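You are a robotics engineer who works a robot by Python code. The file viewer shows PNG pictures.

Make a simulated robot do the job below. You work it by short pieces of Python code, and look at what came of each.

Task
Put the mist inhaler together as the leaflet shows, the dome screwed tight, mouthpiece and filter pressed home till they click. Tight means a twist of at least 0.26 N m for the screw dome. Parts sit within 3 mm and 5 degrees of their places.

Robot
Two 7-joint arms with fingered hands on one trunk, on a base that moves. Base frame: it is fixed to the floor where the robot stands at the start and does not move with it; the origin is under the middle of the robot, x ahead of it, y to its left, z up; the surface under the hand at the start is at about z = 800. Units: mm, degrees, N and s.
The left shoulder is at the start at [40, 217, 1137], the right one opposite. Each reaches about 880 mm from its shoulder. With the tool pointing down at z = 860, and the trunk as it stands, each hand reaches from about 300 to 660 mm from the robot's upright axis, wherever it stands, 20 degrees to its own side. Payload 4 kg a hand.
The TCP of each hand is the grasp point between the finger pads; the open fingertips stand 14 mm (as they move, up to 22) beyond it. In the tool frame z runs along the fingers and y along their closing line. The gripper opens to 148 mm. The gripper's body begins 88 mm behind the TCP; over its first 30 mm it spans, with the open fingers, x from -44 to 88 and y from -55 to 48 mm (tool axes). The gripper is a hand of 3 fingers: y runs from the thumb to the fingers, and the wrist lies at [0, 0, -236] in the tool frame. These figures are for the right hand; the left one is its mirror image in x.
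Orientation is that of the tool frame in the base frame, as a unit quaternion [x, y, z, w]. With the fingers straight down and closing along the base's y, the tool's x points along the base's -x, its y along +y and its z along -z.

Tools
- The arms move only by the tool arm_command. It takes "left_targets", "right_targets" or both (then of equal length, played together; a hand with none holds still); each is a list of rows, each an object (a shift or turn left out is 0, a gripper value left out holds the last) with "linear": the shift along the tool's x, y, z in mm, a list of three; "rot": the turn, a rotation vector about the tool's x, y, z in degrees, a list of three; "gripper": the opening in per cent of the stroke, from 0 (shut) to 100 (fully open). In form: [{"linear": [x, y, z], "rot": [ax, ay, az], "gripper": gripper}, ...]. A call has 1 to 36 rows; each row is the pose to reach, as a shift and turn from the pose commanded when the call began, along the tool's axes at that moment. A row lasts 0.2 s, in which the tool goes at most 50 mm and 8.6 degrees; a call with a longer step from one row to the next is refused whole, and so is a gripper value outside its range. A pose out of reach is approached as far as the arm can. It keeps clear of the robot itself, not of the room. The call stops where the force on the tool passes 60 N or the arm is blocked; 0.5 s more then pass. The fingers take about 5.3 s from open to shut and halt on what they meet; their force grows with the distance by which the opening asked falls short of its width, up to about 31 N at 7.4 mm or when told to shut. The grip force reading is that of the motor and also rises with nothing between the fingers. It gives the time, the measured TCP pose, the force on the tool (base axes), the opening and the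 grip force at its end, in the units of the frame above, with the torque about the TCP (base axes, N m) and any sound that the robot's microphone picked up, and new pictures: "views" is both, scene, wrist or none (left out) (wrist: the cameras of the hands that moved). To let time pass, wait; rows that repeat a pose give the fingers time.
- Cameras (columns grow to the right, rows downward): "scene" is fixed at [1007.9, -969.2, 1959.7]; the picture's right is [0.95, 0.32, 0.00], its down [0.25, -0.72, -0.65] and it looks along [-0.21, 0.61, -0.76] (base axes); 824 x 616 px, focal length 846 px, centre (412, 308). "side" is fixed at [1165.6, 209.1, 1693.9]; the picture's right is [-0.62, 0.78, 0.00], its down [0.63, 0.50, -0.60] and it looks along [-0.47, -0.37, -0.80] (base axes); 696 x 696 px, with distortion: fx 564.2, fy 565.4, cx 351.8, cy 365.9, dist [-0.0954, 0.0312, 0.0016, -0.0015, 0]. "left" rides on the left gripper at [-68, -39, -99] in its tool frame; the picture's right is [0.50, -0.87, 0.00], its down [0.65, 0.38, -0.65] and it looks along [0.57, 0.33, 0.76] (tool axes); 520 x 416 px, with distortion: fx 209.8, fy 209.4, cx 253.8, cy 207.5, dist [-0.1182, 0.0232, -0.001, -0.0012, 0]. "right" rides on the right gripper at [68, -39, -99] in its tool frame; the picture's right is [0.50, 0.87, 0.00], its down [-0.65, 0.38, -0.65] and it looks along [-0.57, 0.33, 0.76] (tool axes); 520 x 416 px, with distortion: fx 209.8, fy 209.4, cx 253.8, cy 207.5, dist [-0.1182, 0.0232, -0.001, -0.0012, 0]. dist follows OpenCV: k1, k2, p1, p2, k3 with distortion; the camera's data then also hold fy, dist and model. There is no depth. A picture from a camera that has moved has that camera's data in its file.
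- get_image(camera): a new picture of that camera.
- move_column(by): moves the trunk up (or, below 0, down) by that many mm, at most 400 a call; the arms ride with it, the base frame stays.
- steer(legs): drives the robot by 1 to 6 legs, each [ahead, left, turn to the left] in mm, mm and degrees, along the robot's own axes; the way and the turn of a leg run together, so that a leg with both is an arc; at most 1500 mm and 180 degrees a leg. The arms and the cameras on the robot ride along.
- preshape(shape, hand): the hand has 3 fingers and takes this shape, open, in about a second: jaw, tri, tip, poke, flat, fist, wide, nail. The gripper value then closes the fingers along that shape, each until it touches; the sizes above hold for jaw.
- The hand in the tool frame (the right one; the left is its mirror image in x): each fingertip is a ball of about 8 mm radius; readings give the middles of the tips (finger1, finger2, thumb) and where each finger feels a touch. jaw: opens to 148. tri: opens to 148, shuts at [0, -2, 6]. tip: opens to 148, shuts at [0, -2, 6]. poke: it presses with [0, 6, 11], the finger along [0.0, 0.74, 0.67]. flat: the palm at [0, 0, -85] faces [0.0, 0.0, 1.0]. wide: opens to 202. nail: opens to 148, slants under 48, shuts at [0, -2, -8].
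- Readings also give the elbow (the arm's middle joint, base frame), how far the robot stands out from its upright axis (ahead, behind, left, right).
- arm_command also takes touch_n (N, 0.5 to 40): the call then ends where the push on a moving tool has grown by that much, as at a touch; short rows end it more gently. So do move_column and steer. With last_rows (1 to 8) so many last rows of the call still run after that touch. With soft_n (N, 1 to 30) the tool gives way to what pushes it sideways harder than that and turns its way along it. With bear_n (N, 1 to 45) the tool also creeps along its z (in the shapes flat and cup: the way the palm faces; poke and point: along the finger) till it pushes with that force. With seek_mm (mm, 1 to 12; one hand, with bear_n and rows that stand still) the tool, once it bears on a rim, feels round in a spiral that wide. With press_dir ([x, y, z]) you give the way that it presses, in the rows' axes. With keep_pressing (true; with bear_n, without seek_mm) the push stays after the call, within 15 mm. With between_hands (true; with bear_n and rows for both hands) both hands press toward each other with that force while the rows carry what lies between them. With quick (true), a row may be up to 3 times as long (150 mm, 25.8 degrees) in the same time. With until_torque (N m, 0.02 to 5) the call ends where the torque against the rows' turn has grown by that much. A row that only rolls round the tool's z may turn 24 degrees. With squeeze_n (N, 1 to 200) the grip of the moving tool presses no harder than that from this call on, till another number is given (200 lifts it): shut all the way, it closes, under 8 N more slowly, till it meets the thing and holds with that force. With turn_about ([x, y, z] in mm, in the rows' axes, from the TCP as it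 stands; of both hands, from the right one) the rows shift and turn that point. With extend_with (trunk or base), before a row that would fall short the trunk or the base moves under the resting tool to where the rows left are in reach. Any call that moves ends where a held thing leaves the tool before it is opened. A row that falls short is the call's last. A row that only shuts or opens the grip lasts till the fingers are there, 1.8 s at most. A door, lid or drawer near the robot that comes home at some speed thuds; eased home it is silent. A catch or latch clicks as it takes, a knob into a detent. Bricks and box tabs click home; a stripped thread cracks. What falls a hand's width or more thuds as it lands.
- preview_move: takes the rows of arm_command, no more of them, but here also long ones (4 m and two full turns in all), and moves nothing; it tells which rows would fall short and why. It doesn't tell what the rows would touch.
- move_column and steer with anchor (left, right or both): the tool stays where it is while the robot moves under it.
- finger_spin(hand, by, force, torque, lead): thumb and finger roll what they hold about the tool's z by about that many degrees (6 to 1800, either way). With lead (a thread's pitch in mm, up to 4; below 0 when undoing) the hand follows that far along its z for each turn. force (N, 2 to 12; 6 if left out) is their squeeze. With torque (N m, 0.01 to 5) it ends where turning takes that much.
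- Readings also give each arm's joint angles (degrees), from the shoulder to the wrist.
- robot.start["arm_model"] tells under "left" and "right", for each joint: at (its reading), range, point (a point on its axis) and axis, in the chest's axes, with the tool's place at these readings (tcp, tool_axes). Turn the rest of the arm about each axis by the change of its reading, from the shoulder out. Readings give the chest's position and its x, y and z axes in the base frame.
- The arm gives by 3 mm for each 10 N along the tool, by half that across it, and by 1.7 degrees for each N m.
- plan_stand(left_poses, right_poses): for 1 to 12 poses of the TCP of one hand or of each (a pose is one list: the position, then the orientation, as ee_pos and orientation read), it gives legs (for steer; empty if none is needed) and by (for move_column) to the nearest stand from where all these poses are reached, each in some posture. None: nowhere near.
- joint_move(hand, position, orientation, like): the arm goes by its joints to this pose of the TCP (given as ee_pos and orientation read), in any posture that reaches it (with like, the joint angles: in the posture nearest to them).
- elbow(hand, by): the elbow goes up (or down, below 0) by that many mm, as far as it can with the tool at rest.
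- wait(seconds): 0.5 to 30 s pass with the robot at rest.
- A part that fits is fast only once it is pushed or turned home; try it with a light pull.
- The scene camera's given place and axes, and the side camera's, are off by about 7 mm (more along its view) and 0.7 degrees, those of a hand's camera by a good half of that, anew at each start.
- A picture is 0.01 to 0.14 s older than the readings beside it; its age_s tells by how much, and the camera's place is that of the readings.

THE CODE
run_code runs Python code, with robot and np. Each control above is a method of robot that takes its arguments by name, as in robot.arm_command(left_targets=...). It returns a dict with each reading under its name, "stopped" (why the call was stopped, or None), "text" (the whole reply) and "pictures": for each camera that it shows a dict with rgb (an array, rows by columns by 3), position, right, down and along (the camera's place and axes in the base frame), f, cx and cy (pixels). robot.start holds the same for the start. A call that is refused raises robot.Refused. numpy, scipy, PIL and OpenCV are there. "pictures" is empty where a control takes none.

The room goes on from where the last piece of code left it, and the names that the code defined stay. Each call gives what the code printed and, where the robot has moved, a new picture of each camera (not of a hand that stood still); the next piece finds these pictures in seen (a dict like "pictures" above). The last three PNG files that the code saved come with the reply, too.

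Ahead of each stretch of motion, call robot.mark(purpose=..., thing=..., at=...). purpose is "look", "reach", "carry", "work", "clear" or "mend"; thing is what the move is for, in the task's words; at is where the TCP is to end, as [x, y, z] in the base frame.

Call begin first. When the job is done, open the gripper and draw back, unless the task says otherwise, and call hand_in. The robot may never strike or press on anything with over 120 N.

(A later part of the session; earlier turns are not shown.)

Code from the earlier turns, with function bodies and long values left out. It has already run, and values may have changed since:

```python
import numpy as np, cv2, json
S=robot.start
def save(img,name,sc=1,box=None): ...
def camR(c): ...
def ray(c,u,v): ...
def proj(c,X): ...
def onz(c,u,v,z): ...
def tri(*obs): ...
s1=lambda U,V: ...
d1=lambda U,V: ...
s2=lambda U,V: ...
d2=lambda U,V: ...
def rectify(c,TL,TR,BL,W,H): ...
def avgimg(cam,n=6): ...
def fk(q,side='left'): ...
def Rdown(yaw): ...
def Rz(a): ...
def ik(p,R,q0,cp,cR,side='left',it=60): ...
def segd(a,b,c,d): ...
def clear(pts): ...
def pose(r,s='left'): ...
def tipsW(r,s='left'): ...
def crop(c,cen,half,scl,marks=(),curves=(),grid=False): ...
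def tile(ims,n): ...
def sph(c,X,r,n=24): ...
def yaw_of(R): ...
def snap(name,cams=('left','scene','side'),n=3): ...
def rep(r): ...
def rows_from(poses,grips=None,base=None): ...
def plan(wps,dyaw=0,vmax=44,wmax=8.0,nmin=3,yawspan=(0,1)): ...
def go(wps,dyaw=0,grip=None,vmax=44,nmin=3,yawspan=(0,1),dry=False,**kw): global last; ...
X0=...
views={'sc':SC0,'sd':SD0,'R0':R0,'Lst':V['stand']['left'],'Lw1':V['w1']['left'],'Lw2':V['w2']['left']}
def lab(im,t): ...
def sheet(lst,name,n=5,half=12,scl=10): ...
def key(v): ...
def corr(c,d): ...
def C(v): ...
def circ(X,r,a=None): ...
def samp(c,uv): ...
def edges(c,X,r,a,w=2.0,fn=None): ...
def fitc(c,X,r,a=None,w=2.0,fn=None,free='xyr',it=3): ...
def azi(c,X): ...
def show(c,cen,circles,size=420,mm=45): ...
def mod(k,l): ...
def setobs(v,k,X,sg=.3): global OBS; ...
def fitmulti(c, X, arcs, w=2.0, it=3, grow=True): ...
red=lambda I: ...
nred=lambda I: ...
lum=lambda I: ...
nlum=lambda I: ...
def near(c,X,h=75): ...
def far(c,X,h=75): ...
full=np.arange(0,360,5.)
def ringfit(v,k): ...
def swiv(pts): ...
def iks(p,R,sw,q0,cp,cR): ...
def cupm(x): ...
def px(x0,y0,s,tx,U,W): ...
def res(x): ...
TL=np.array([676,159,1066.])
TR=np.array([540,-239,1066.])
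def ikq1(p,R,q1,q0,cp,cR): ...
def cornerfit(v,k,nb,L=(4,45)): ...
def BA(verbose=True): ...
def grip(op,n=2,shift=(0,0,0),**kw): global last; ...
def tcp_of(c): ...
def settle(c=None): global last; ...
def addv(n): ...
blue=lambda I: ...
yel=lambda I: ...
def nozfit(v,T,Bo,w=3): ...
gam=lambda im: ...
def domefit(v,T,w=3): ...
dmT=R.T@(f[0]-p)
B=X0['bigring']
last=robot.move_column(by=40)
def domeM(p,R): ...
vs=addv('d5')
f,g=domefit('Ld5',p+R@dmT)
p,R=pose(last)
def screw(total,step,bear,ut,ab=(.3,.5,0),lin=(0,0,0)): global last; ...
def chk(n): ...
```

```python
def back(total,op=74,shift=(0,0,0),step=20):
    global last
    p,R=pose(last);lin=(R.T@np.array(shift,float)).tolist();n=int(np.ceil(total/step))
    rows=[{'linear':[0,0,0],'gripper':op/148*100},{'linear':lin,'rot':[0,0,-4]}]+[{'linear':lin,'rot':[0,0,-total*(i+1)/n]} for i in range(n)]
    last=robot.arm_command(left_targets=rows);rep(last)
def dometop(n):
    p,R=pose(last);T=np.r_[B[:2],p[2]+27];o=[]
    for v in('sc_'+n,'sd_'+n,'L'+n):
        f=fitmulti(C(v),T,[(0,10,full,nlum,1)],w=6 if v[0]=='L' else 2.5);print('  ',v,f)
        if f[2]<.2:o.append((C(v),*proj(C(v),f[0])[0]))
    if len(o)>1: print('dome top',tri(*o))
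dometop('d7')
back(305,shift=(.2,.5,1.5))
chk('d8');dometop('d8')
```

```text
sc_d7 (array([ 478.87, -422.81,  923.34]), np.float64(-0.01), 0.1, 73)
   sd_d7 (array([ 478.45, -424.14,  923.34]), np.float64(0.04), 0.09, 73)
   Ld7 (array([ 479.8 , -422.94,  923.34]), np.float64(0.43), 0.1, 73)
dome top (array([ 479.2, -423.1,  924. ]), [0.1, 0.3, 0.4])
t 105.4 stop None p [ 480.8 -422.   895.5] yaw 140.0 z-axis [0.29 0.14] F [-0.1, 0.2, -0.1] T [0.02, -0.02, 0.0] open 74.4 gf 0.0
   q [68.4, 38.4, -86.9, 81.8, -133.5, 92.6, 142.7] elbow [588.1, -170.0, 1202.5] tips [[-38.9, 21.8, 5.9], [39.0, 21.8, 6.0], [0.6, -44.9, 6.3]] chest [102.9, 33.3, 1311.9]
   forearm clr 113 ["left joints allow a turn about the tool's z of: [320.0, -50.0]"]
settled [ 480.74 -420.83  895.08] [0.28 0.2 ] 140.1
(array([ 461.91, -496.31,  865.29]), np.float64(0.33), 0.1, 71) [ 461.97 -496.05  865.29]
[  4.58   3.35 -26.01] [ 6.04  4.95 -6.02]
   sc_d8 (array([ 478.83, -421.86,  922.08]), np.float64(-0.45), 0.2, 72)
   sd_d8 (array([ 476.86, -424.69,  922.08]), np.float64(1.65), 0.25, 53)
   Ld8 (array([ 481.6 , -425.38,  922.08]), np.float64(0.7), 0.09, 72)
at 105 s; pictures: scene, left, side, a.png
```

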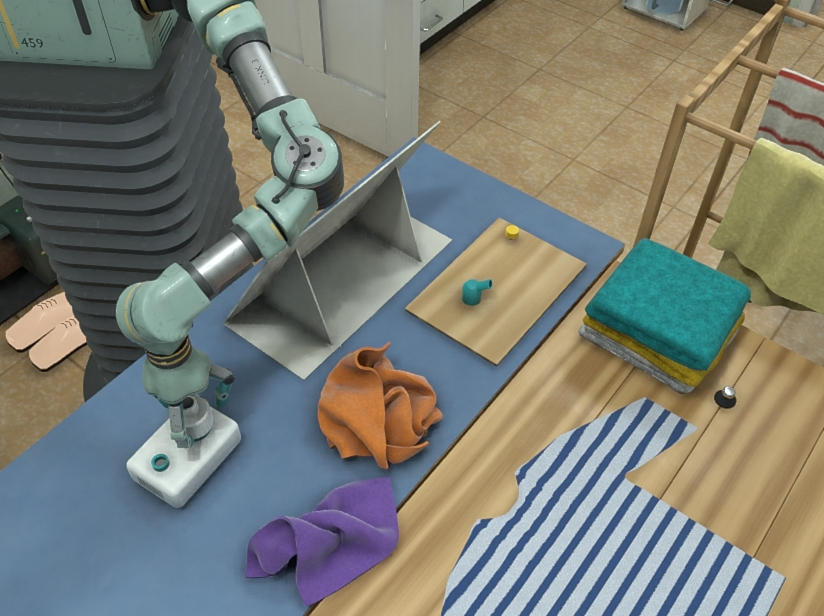

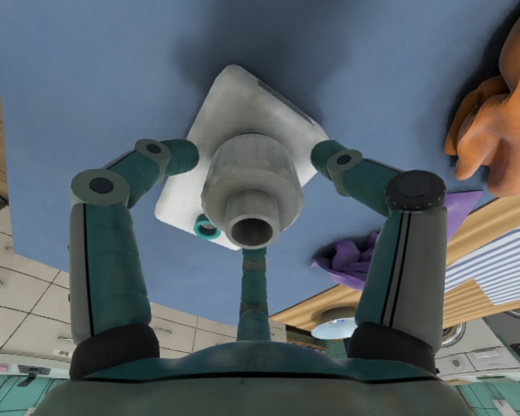

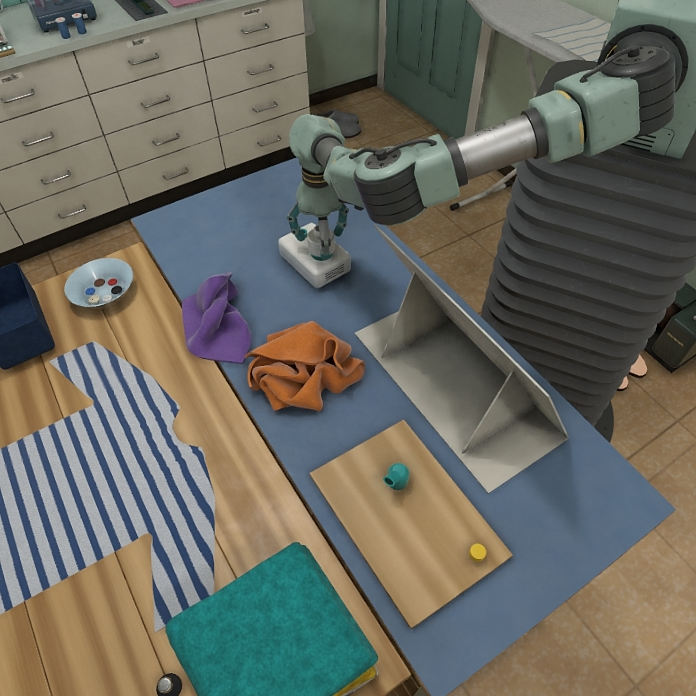

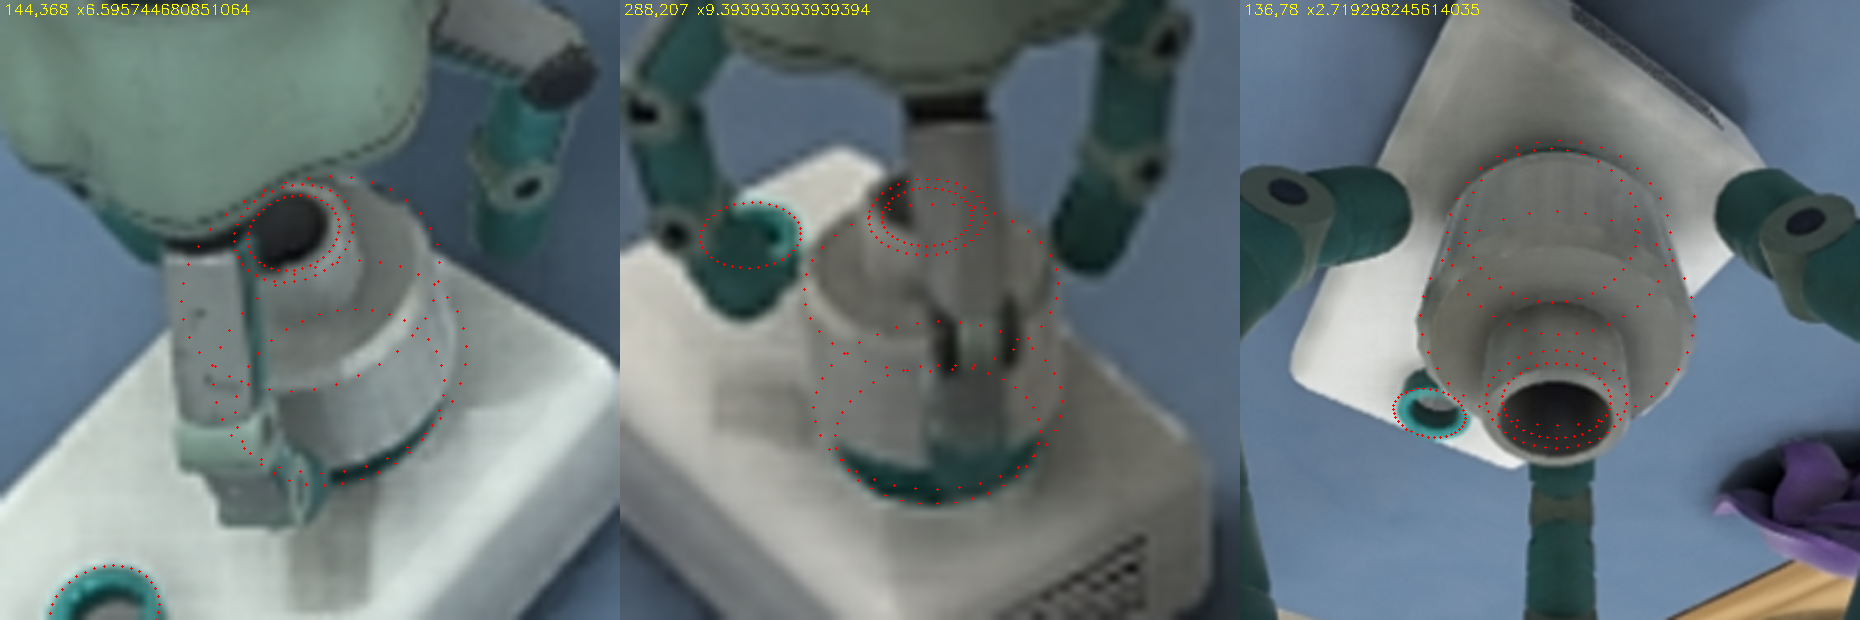

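```python
grip(0,n=3,shift=[-.5,-1.8,1],squeeze_n=25)
screw(300,10,10,0.15)
chk('d9');dometop('d9')
```

```text
t 106.5 stop None p [ 479.  -423.7  896.9] yaw 139.9 z-axis [0.25 0.03] F [0.0, -0.6, 1.2] T [0.03, -0.04, 0.0] open 55.2 gf 17.2
   q [68.7, 38.1, -87.0, 81.7, -133.4, 92.7, 142.5] elbow [588.8, -171.0, 1201.5] tips [[-31.1, 18.1, 6.1], [30.7, 18.2, 6.4], [0.1, -36.4, 5.4]] chest [102.9, 33.4, 1311.9]
   forearm clr 113 ['left_mean force: [0.45, 0.08, 0.05]', 'left_touch: [[-24.8, 14.7, 5.9], [23.5, 15.1, 5.7], [0.1, -29.3, 6.8]]', 'right_mean force: [-0.23, 0.12, 0.26]', "left joints allow a turn about the tool's z of: [320.0, -50.0]"]
t 113.2 stop None p [ 477.8 -422.9  891.5] yaw -159.6 z-axis [ 0.38 -0.16] F [2.3, 3.9, 9.5] T [0.07, 0.0, 0.03] open 54.9 gf 25.0
   q [87.2, 33.8, -122.0, 81.1, -105.6, 66.1, -144.8] elbow [579.5, -208.5, 1283.3] tips [[-27.8, 16.5, 4.8], [29.9, 17.1, 4.6], [-0.1, -31.1, 4.2]] chest [101.8, 34.2, 1311.4]
   forearm clr 159 ['left_touch: [[-23.3, 15.7, 4.7], [25.0, 15.0, 5.1], [-0.9, -27.9, 4.4]]', "left joints allow a turn about the tool's z of: [20.0, -350.0]"]
settled [ 477.29 -422.15  890.55] [ 0.28 -0.25] -159.7
(array([ 461.87, -496.31,  865.29]), np.float64(0.33), 0.1, 71) [ 461.97 -496.05  865.29]
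[  5.21   2.93 -25.97] [ 2.4   1.28 -5.99]
   sc_d9 (array([ 477.28, -421.46,  917.55]), np.float64(0.16), 0.1, 72)
   sd_d9 (array([ 476.71, -425.69,  917.55]), np.float64(0.25), 0.19, 73)
   Ld9 (array([ 481.95, -422.76,  917.55]), np.float64(0.74), 0.01, 73)
dome top (array([ 479. , -422.8,  920.4]), [0.3, 0.6, 0.6])
at 113 s; pictures: scene, left, side, a.png
```

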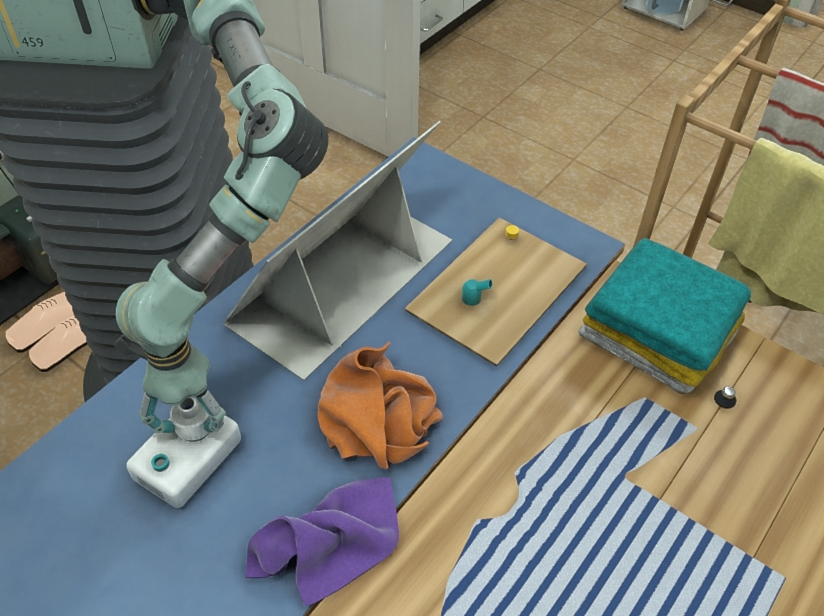

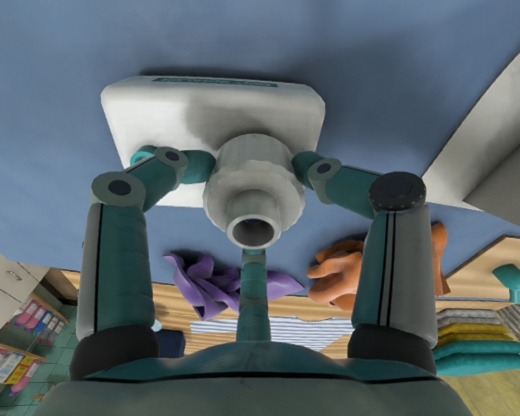

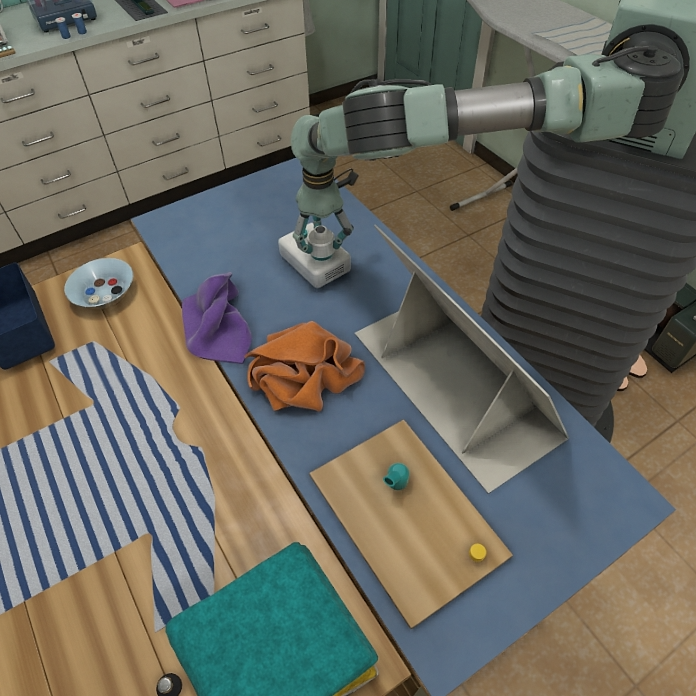

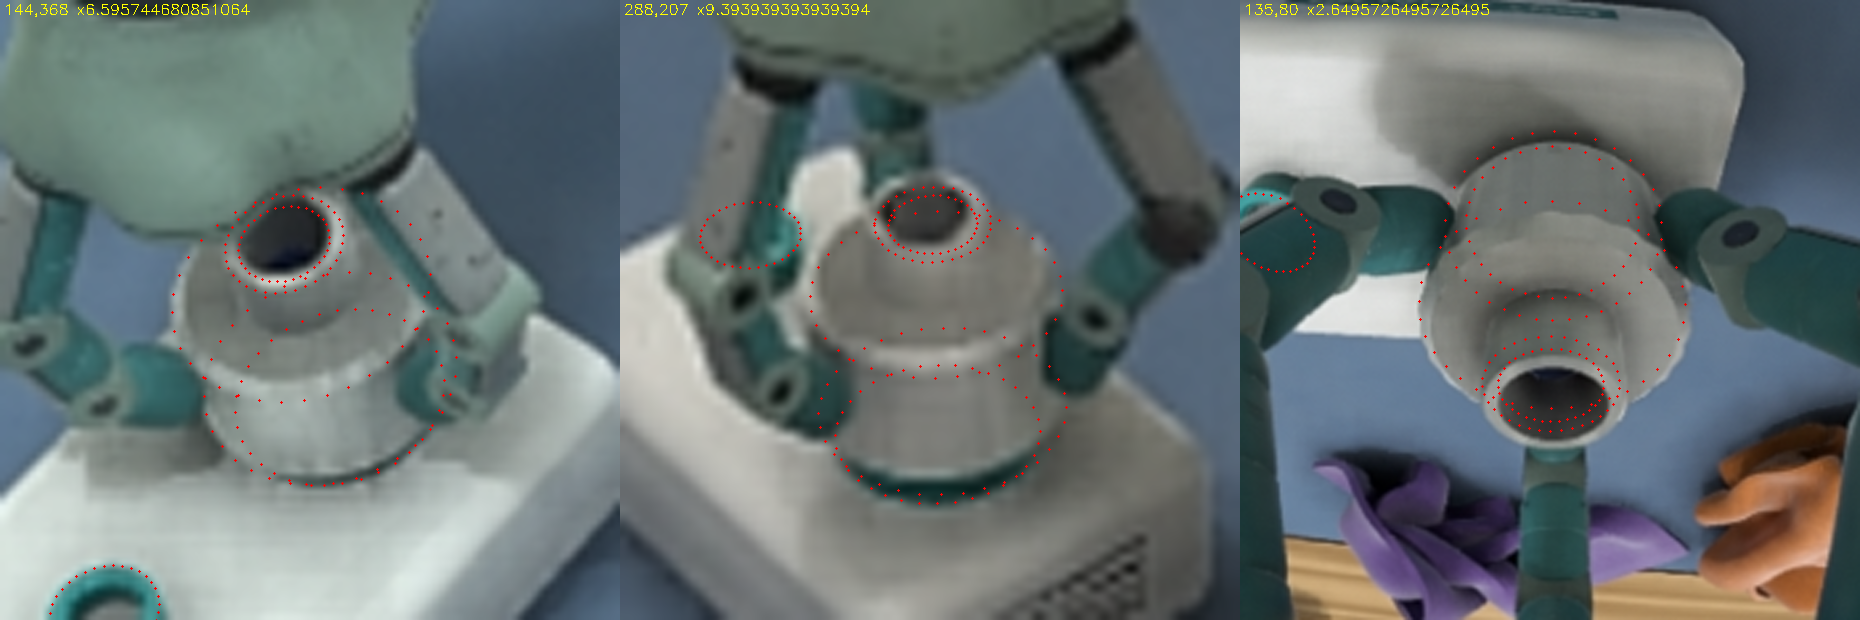

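```python
back(240,op=72,shift=(.3,.3,4))
p,R=settle();print(p)
d=np.array([479.8,-423.2,0])-p
grip(0,n=4,shift=[d[0]*.7,d[1]*.7,0],squeeze_n=28)
screw(240,8,10,0.15)
chk('d10');dometop('d10')
```

```text
t 118.7 stop None p [ 479.4 -423.9  889.9] yaw 80.2 z-axis [0. 0.] F [-0.2, -0.2, -0.1] T [-0.02, 0.02, -0.02] open 71.9 gf 0.1
   q [71.6, 38.0, -93.4, 81.1, -128.0, 87.0, 85.6] elbow [588.5, -177.7, 1212.7] tips [[-36.7, 21.6, 5.5], [38.5, 22.0, 6.9], [-0.2, -43.7, 5.5]] chest [102.9, 33.0, 1311.3]
   forearm clr 118 ["left joints allow a turn about the tool's z of: [260.0, -110.0]"]
[ 480.05 -423.69  890.93]
t 120.6 stop None p [ 478.7 -423.2  889.8] yaw 80.0 z-axis [0. 0.] F [1.3, 1.3, -0.2] T [-0.03, -0.06, -0.01] open 51.8 gf 28.5
   q [71.6, 38.2, -93.4, 81.5, -128.2, 87.0, 85.8] elbow [589.2, -176.3, 1214.3] tips [[-28.2, 15.5, 4.7], [28.9, 17.0, 5.7], [-0.6, -34.5, 4.9]] chest [103.3, 32.9, 1311.3]
   forearm clr 119 ['left_mean force: [1.5, 0.12, -0.13]', 'left_touch: [[-22.7, 14.4, 5.1], [24.6, 14.9, 5.0], [0.2, -28.8, 4.9]]', 'right_mean force: [-0.25, 0.22, 0.15]', "left joints allow a turn about the tool's z of: [260.0, -110.0]"]
t 123.8 stop stopped in row 14 (left hand): the torque grew by the amount asked; the commanded pose is now the measured one p [ 480.8 -424.4  888.5] yaw -13.9 z-axis [ 0.1  -0.13] F [2.3, 4.1, 1.8] T [0.05, 0.0, -0.07] open 52.3 gf 27.7
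   q [78.6, 37.0, -106.1, 80.7, -118.0, 77.6, -3.8] elbow [590.0, -189.0, 1243.5] tips [[-28.0, 16.4, 5.1], [29.0, 18.4, 4.7], [-0.5, -33.1, 5.0]] chest [103.3, 33.5, 1311.3]
   forearm clr 136 ['left_touch: [[-24.2, 15.1, 5.4], [24.7, 13.9, 5.2], [-0.3, -29.3, 4.9]]', "left joints allow a turn about the tool's z of: [170.0, -200.0]", 'stopped in row 14 (left hand): the torque grew by the amount asked; the commanded pose is now the measured one']
settled [ 479.93 -423.46  888.68] [ 0.04 -0.19] -13.8
(array([ 461.87, -496.33,  865.29]), np.float64(0.32), 0.09, 71) [ 461.97 -496.05  865.29]
[  6.91   2.77 -26.02] [ 3.26  1.46 -6.01]
   sc_d10 (array([ 477.02, -421.4 ,  915.68]), np.float64(-0.13), 0.32, 61)
   sd_d10 (array([ 475.61, -427.32,  915.68]), np.float64(0.41), 0.1, 73)
   Ld10 (array([ 474.69, -419.82,  915.68]), np.float64(0.98), 0.09, 73)
dome top (array([ 479.1, -423.7,  920.3]), [0.5, 0.5])
at 124 s; pictures: scene, left, side, a.png
```

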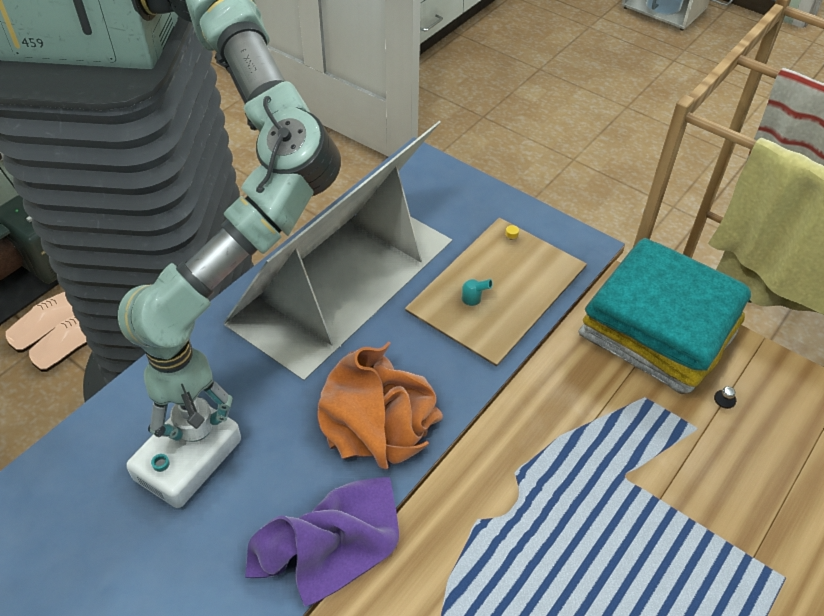

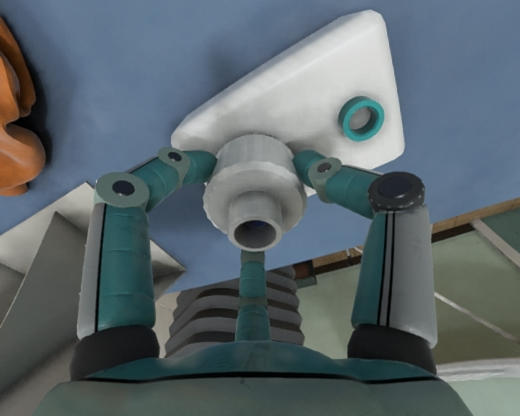

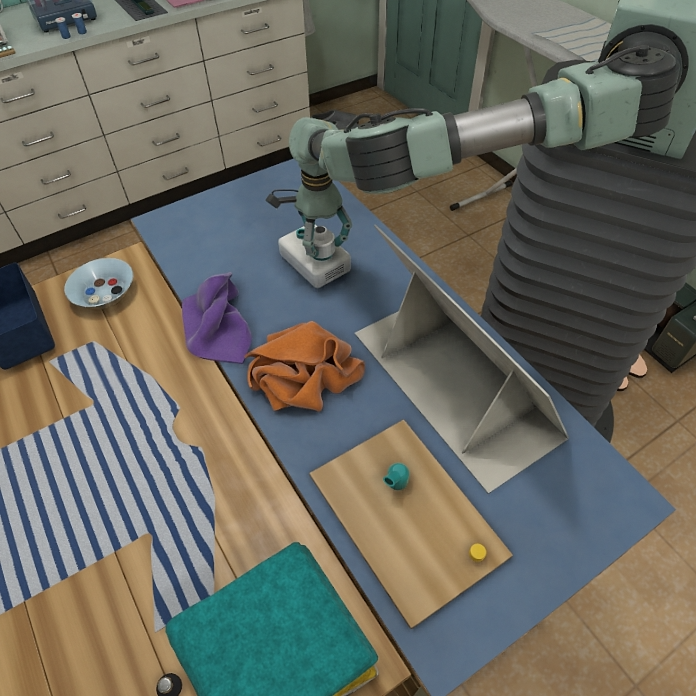

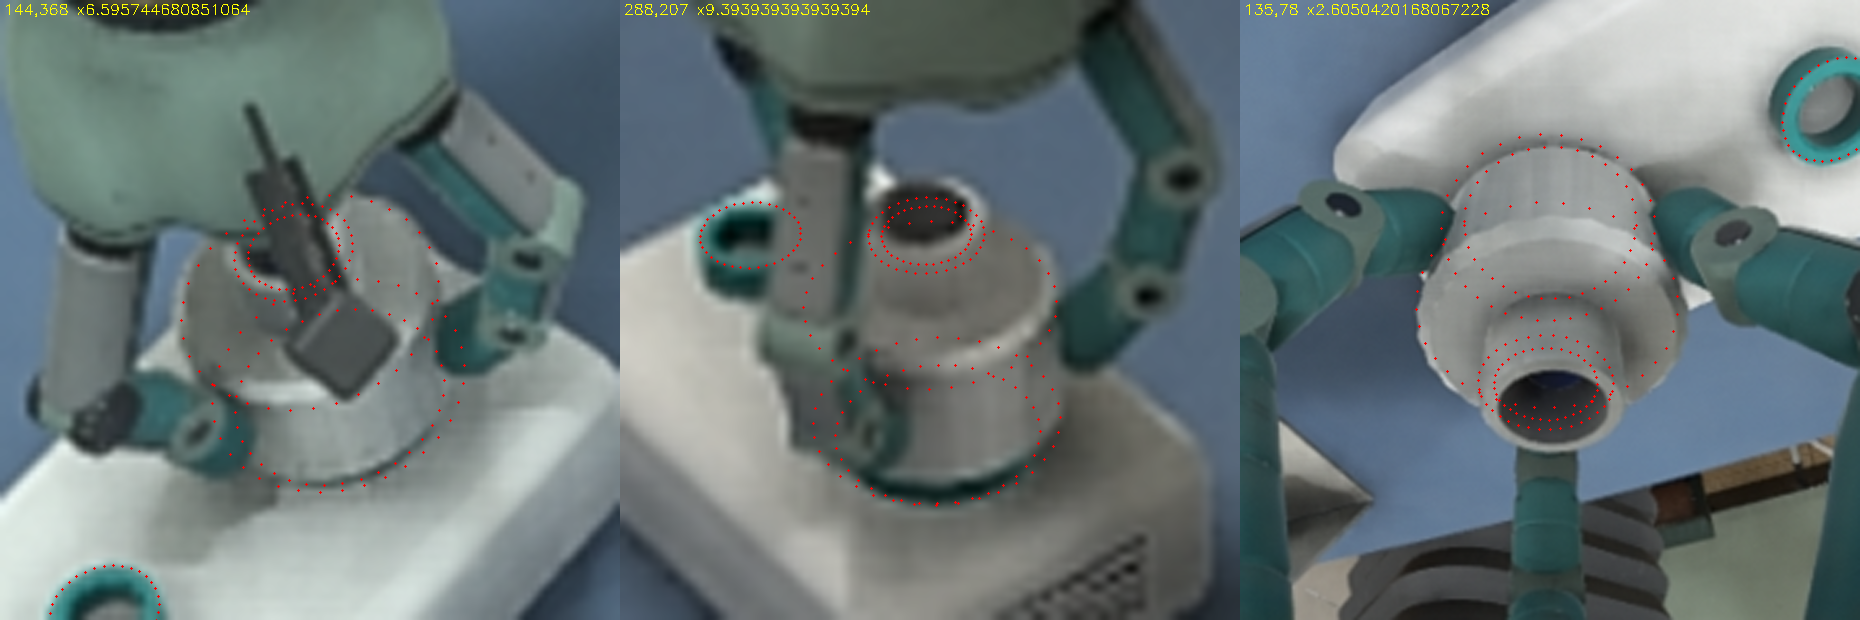

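```python
def tighten(deg,bear=14,ut=.5):
    global last
    n=max(2,int(np.ceil(deg/1.5)));rows=[{'rot':[0,0,deg*(i+1)/n]} for i in range(n)]
    last=robot.arm_command(left_targets=rows,bear_n=bear,until_torque=ut);rep(last)
    views['sc_t']=avgimg('scene',1);print('   base',ringfit('sc_t','smallring')[0])
    return last['left_ft_torque'][2]
tq=tighten(6)
```

```text
t 125.1 stop None p [ 480.5 -425.   888.4] yaw -19.2 z-axis [-0.04 -0.23] F [2.7, 5.8, 13.0] T [0.11, 0.01, 0.03] open 52.5 gf 28.3
   q [78.7, 36.6, -106.7, 79.8, -117.2, 77.0, -9.6] elbow [585.2, -189.5, 1244.4] tips [[-27.2, 16.9, 4.8], [29.0, 18.4, 4.7], [-0.5, -33.1, 5.0]] chest [102.1, 35.4, 1311.4]
   forearm clr 136 ['left_touch: [[-23.4, 14.9, 4.3], [26.3, 15.6, 4.7], [-0.3, -28.1, 4.7]]', "left joints allow a turn about the tool's z of: [160.0, -210.0]"]
   base [ 461.86 -496.33  865.29]
at 125 s; pictures: scene, left, side
```

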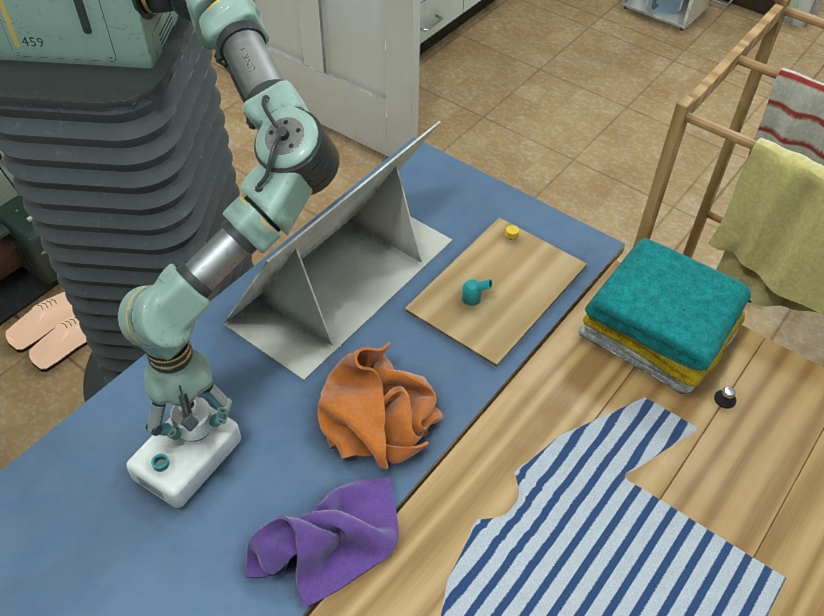

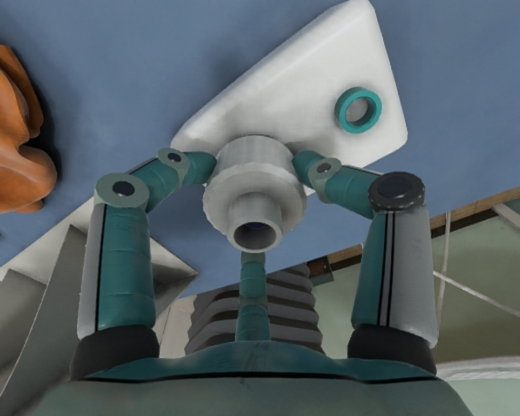

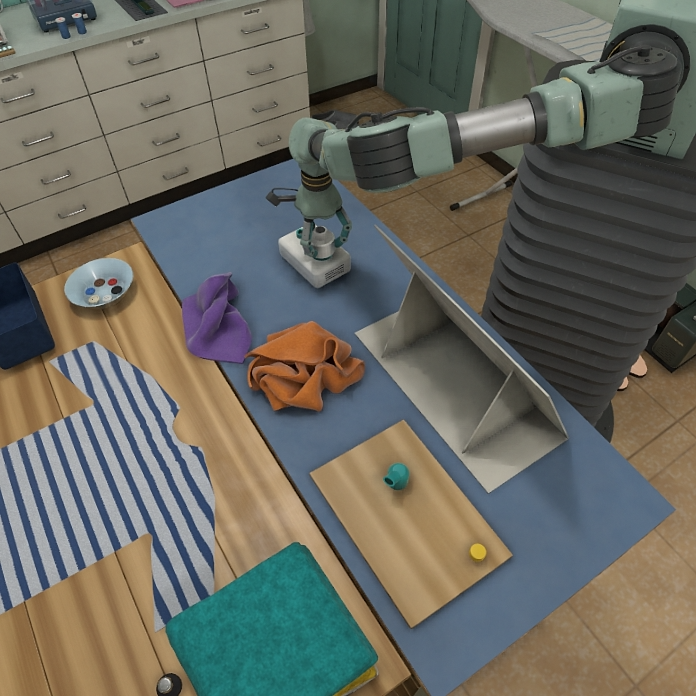

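```python
tq=tighten(14,ut=.33)
```

```text
t 127.5 stop None p [ 480.5 -425.2  888.3] yaw -32.7 z-axis [ 0.08 -0.14] F [2.5, 4.0, 12.6] T [0.12, -0.01, 0.06] open 52.3 gf 28.2
   q [79.6, 36.4, -108.3, 79.9, -116.0, 75.8, -22.5] elbow [587.8, -190.5, 1245.3] tips [[-27.2, 16.9, 4.8], [29.7, 18.1, 4.4], [-0.5, -33.1, 5.0]] chest [102.2, 34.1, 1311.9]
   forearm clr 137 ['left_touch: [[-23.0, 15.0, 4.7], [25.2, 15.7, 4.9], [0.4, -28.4, 5.3]]', "left joints allow a turn about the tool's z of: [150.0, -220.0]"]
   base [ 461.86 -496.34  865.29]
at 128 s; pictures: scene, left, side
```

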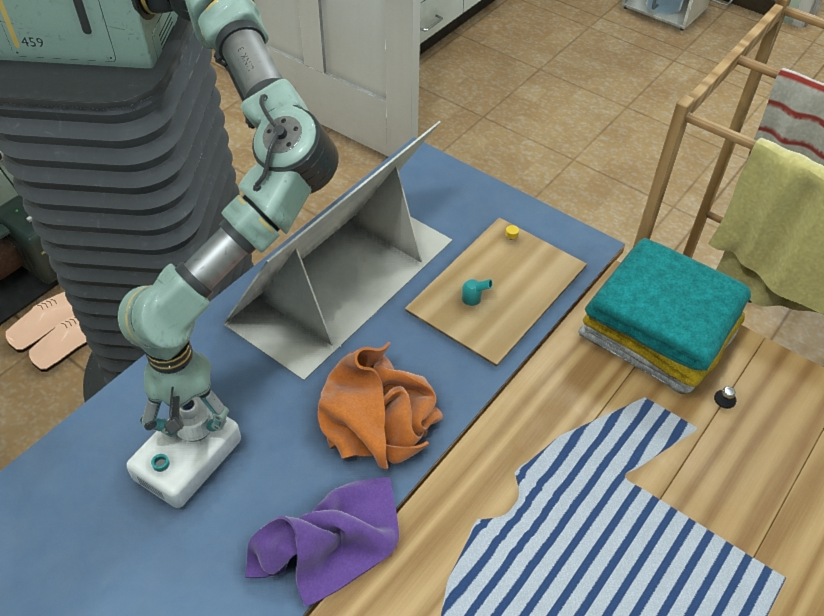

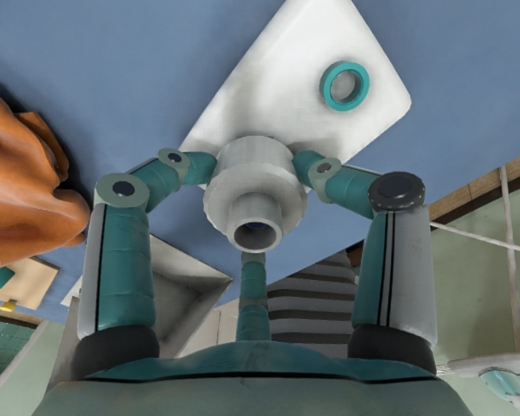

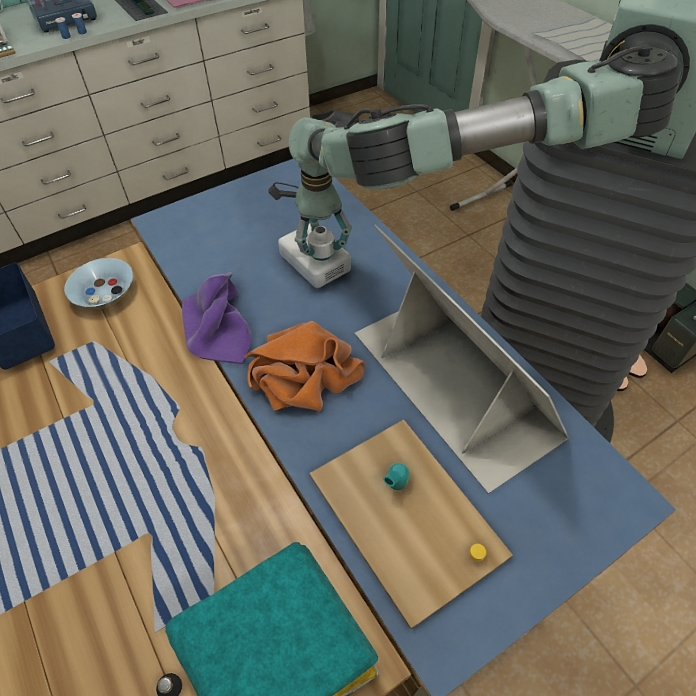

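```python
vs=addv('d11')
def ribs(v,z):
    c=C(v);f=fitmulti(c,np.r_[B[:2],z],[(0,10.3,full,nlum,1)],w=6);X=f[0]-[0,0,20]
    a=azi(c,X)+np.arange(-130,130.1,.5);rr=np.arange(25,33,.1)
    im=np.array([samp(c,proj(c,circ(X,r,a))) for r in rr]).clip(0,255).astype(np.uint8)
    a2=azi(c,X)+np.arange(-130,130.1,.5);im2=np.array([samp(c,proj(c,circ(X-[0,0,h],28.7,a2))) for h in np.arange(0,35,.5)]).clip(0,255).astype(np.uint8)
    return np.vstack([im,im2])
save(np.vstack([ribs('Ld10',920),ribs('Ld11',920)]),'a.png',3)
save(np.hstack([crop(views[v],(254,190),62,6) for v in('Ld10','Ld11')]),'b.png')
```

```text
settled [ 481.43 -424.76  887.54] [ 0.01 -0.21] -32.7
at 128 s; pictures: a.png, b.png
```

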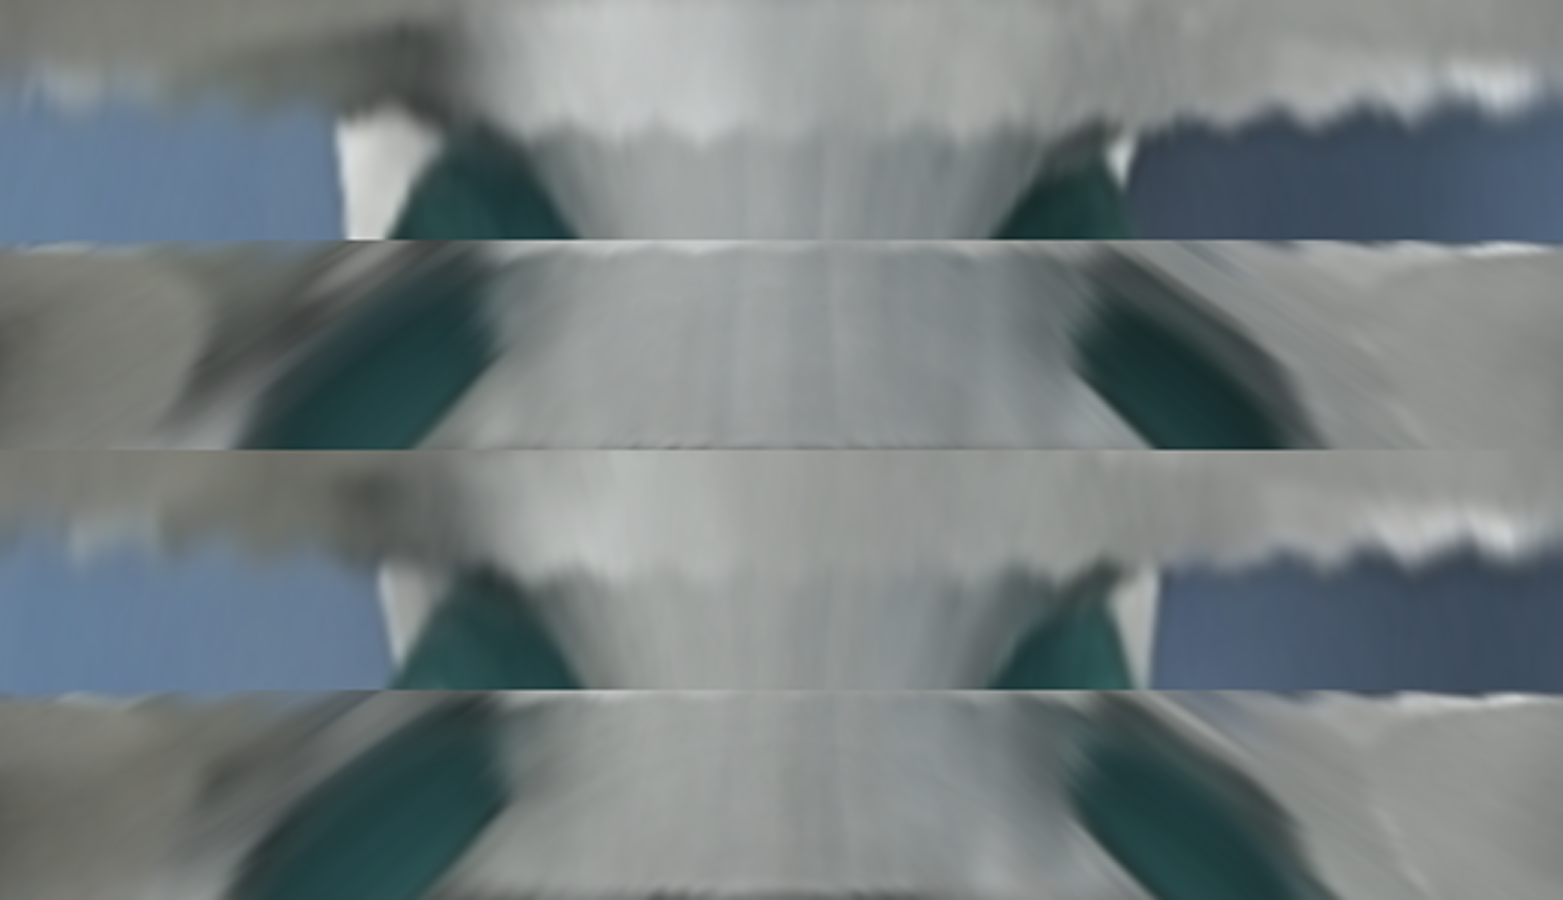

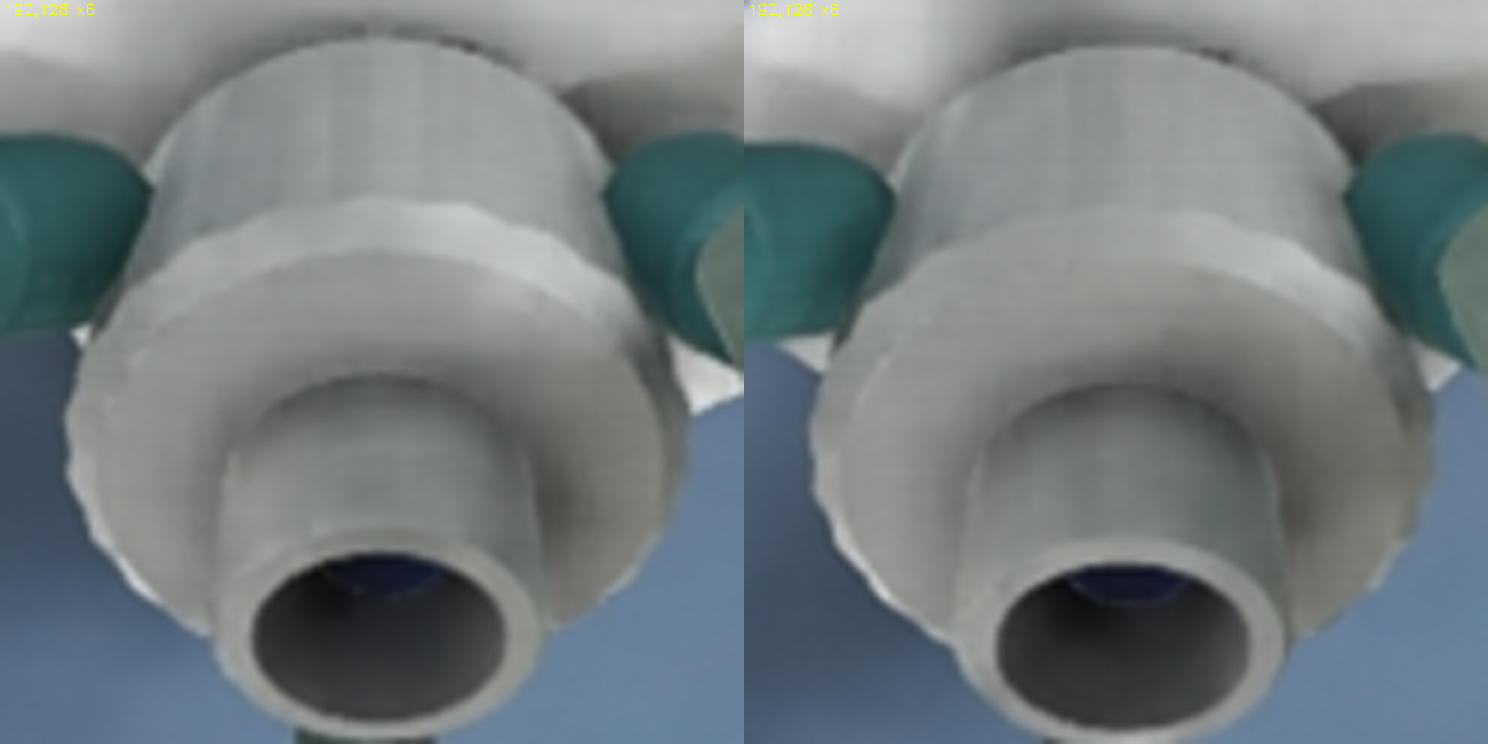

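```python
def tighten(deg,bear=14,ut=.5,step=2,shift=(0,0,0)):
    global last
    p,R=pose(last);lin=(R.T@np.array(shift,float)).tolist()
    n=max(2,int(np.ceil(deg/step)));rows=[{'linear':lin,'rot':[0,0,deg*(i+1)/n]} for i in range(n)]
    last=robot.arm_command(left_targets=rows,bear_n=bear,until_torque=ut);rep(last)
    views['sc_t']=avgimg('scene',1);print('   base',ringfit('sc_t','smallring')[0])
    return last['left_ft_torque'][2]
tq=tighten(37.5,bear=12,ut=.32,step=2,shift=(.4,.7,0))
vs=addv('d12')
save(np.vstack([ribs('Ld11',920)[:80],ribs('Ld12',920)[:80]]),'a.png',3)
```

```text
t 130.0 stop stopped in row 8 (left hand): the torque grew by the amount asked; the commanded pose is now the measured one p [ 481.5 -424.8  886.4] yaw -45.2 z-axis [-0.36  0.03] F [1.3, 2.7, 2.9] T [0.07, 0.04, 0.3] open 53.2 gf 27.8
   q [80.4, 36.4, -109.6, 79.9, -114.4, 75.0, -35.1] elbow [585.1, -193.4, 1250.1] tips [[-26.7, 17.1, 4.6], [30.2, 16.2, 5.2], [-0.5, -33.1, 5.0]] chest [103.2, 34.5, 1312.6]
   forearm clr 139 ['left_touch: [[-21.9, 15.7, 5.0], [27.7, 13.8, 5.2], [0.9, -29.0, 4.4]]', "left joints allow a turn about the tool's z of: [140.0, -230.0]", 'stopped in row 8 (left hand): the torque grew by the amount asked; the commanded pose is now the measured one']
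   base [ 461.85 -496.33  865.29]
settled [ 481.06 -425.46  888.29] [-0.42  0.1 ] -45.2
at 130 s; pictures: scene, left, side, a.png
```

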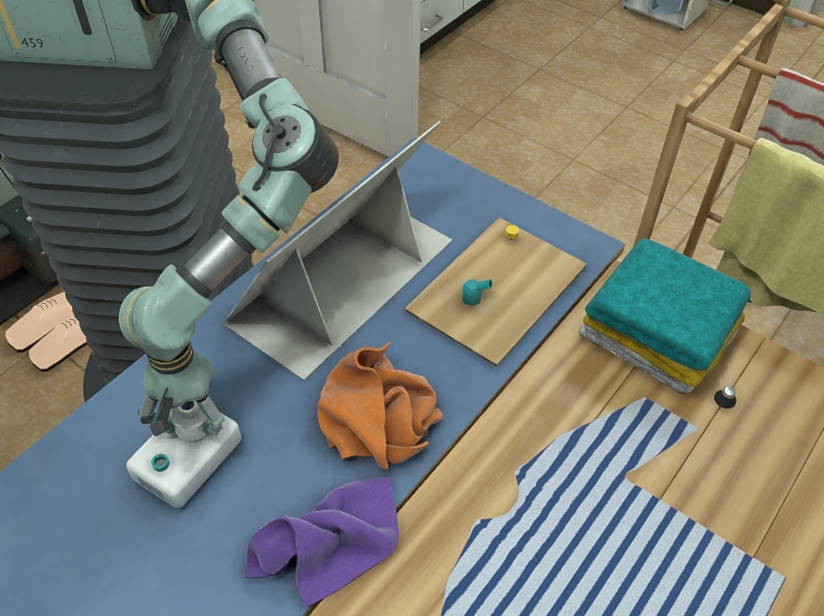

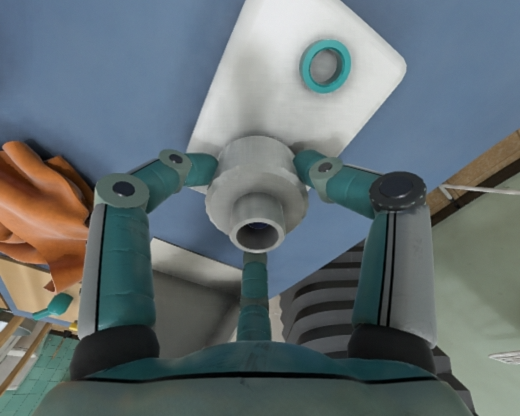

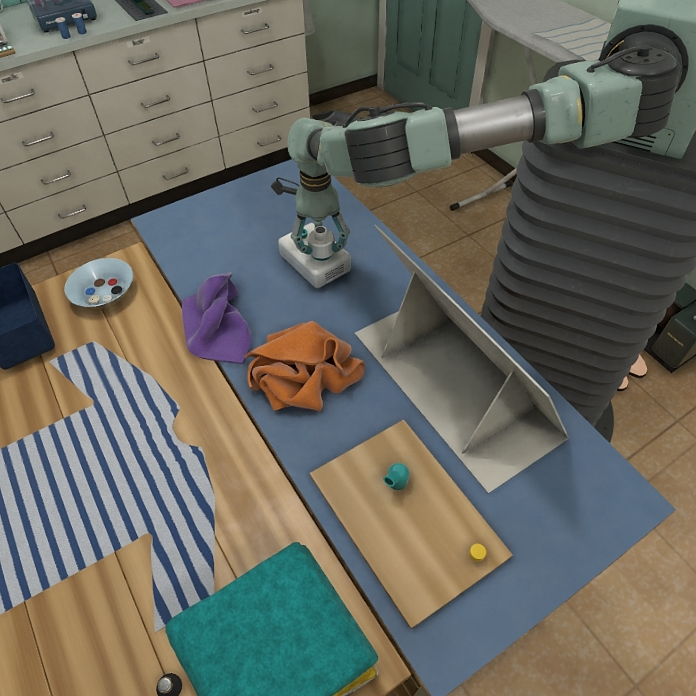

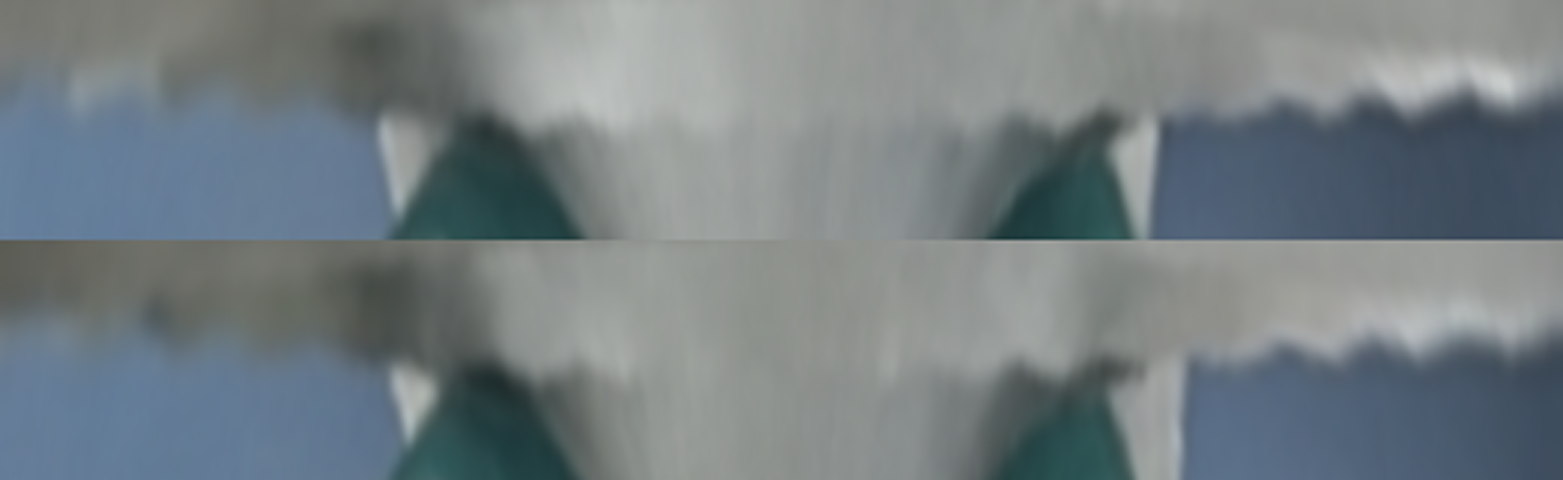

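```python
r=robot.wait(seconds=0.5);print(r['left_ft_torque'],r['left_wrist_force'],[l for l in r['text'].split('\n') if l.split(':')[0] not in S])
teal=lambda I:I[...,1]+I[...,2]-2*I[...,0]
Mo=np.array([794,2,807.1]);X0['mouth']=Mo
lst=['sc','sd','Lw2','Lcg','Lm1','Lm2','Ld1','Ld2']
ims=[]
for v in lst:
    ims.append(lab(show(C(v),Mo+[8,0,28],[np.r_[Mo,17],np.r_[Mo+[0,0,25],17],np.r_[X0['mouth_tip'],.3]],400,42),v))
save(tile(ims,4),'a.png')
# top-down rectification of the base unit
def topdown(c,cen,z,ang,W=200,H=140,s=5):
    a,b=np.meshgrid((np.arange(W*s)+.5)/s-W/2,(np.arange(H*s)+.5)/s-H/2);e1=Rz(ang)@[1,0,0];e2=Rz(ang-90)@[1,0,0]
    X=np.r_[cen[:2],z]+a[...,None]*e1+b[...,None]*e2;uv=proj(c,X.reshape(-1,3)).reshape(H*s,W*s,2).astype(np.float32)-.5
    return cv2.remap(np.ascontiguousarray(c['rgb']),uv[...,0],uv[...,1],cv2.INTER_CUBIC)
d=X0['smallring']-X0['bigring'];ba=np.degrees(np.arctan2(d[1],d[0]));print('base axis',ba)
ims=[]
for v in('sc','R0','Ln7','Ld9'):
    im=topdown(C(v),(X0['smallring']+X0['bigring'])/2,853,ba,s=3)
    for y in(60,360): cv2.line(im,(0,y),(600,y),(255,0,0),1)
    ims.append(im)
save(tile(ims,2),'b.png')
cR_=avgimg('right',4);views['Rnow']=cR_
BL=np.array([528,207,804.])
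save(np.vstack([rectify(C('R0'),TL,TR,BL,1000,720)[330:],rectify(C('Lst'),TL,TR,BL,1000,720)[330:],rectify(C('Rnow'),TL,TR,BL,1000,720)[330:]]),'c.png')
```

```text
[0.1, 0.03, 0.33] [2.2, 1.6, 1.9] ['left_mean force: [1.92, 2.31, 1.44]', 'left_touch: [[-22.2, 15.2, 4.9], [27.1, 14.1, 5.2], [0.7, -29.2, 4.9]]', 'right_mean force: [-0.06, -0.08, -0.14]']
base axis -103.42757751112316
at 131 s; pictures: scene, side, a.png, b.png, c.png
```

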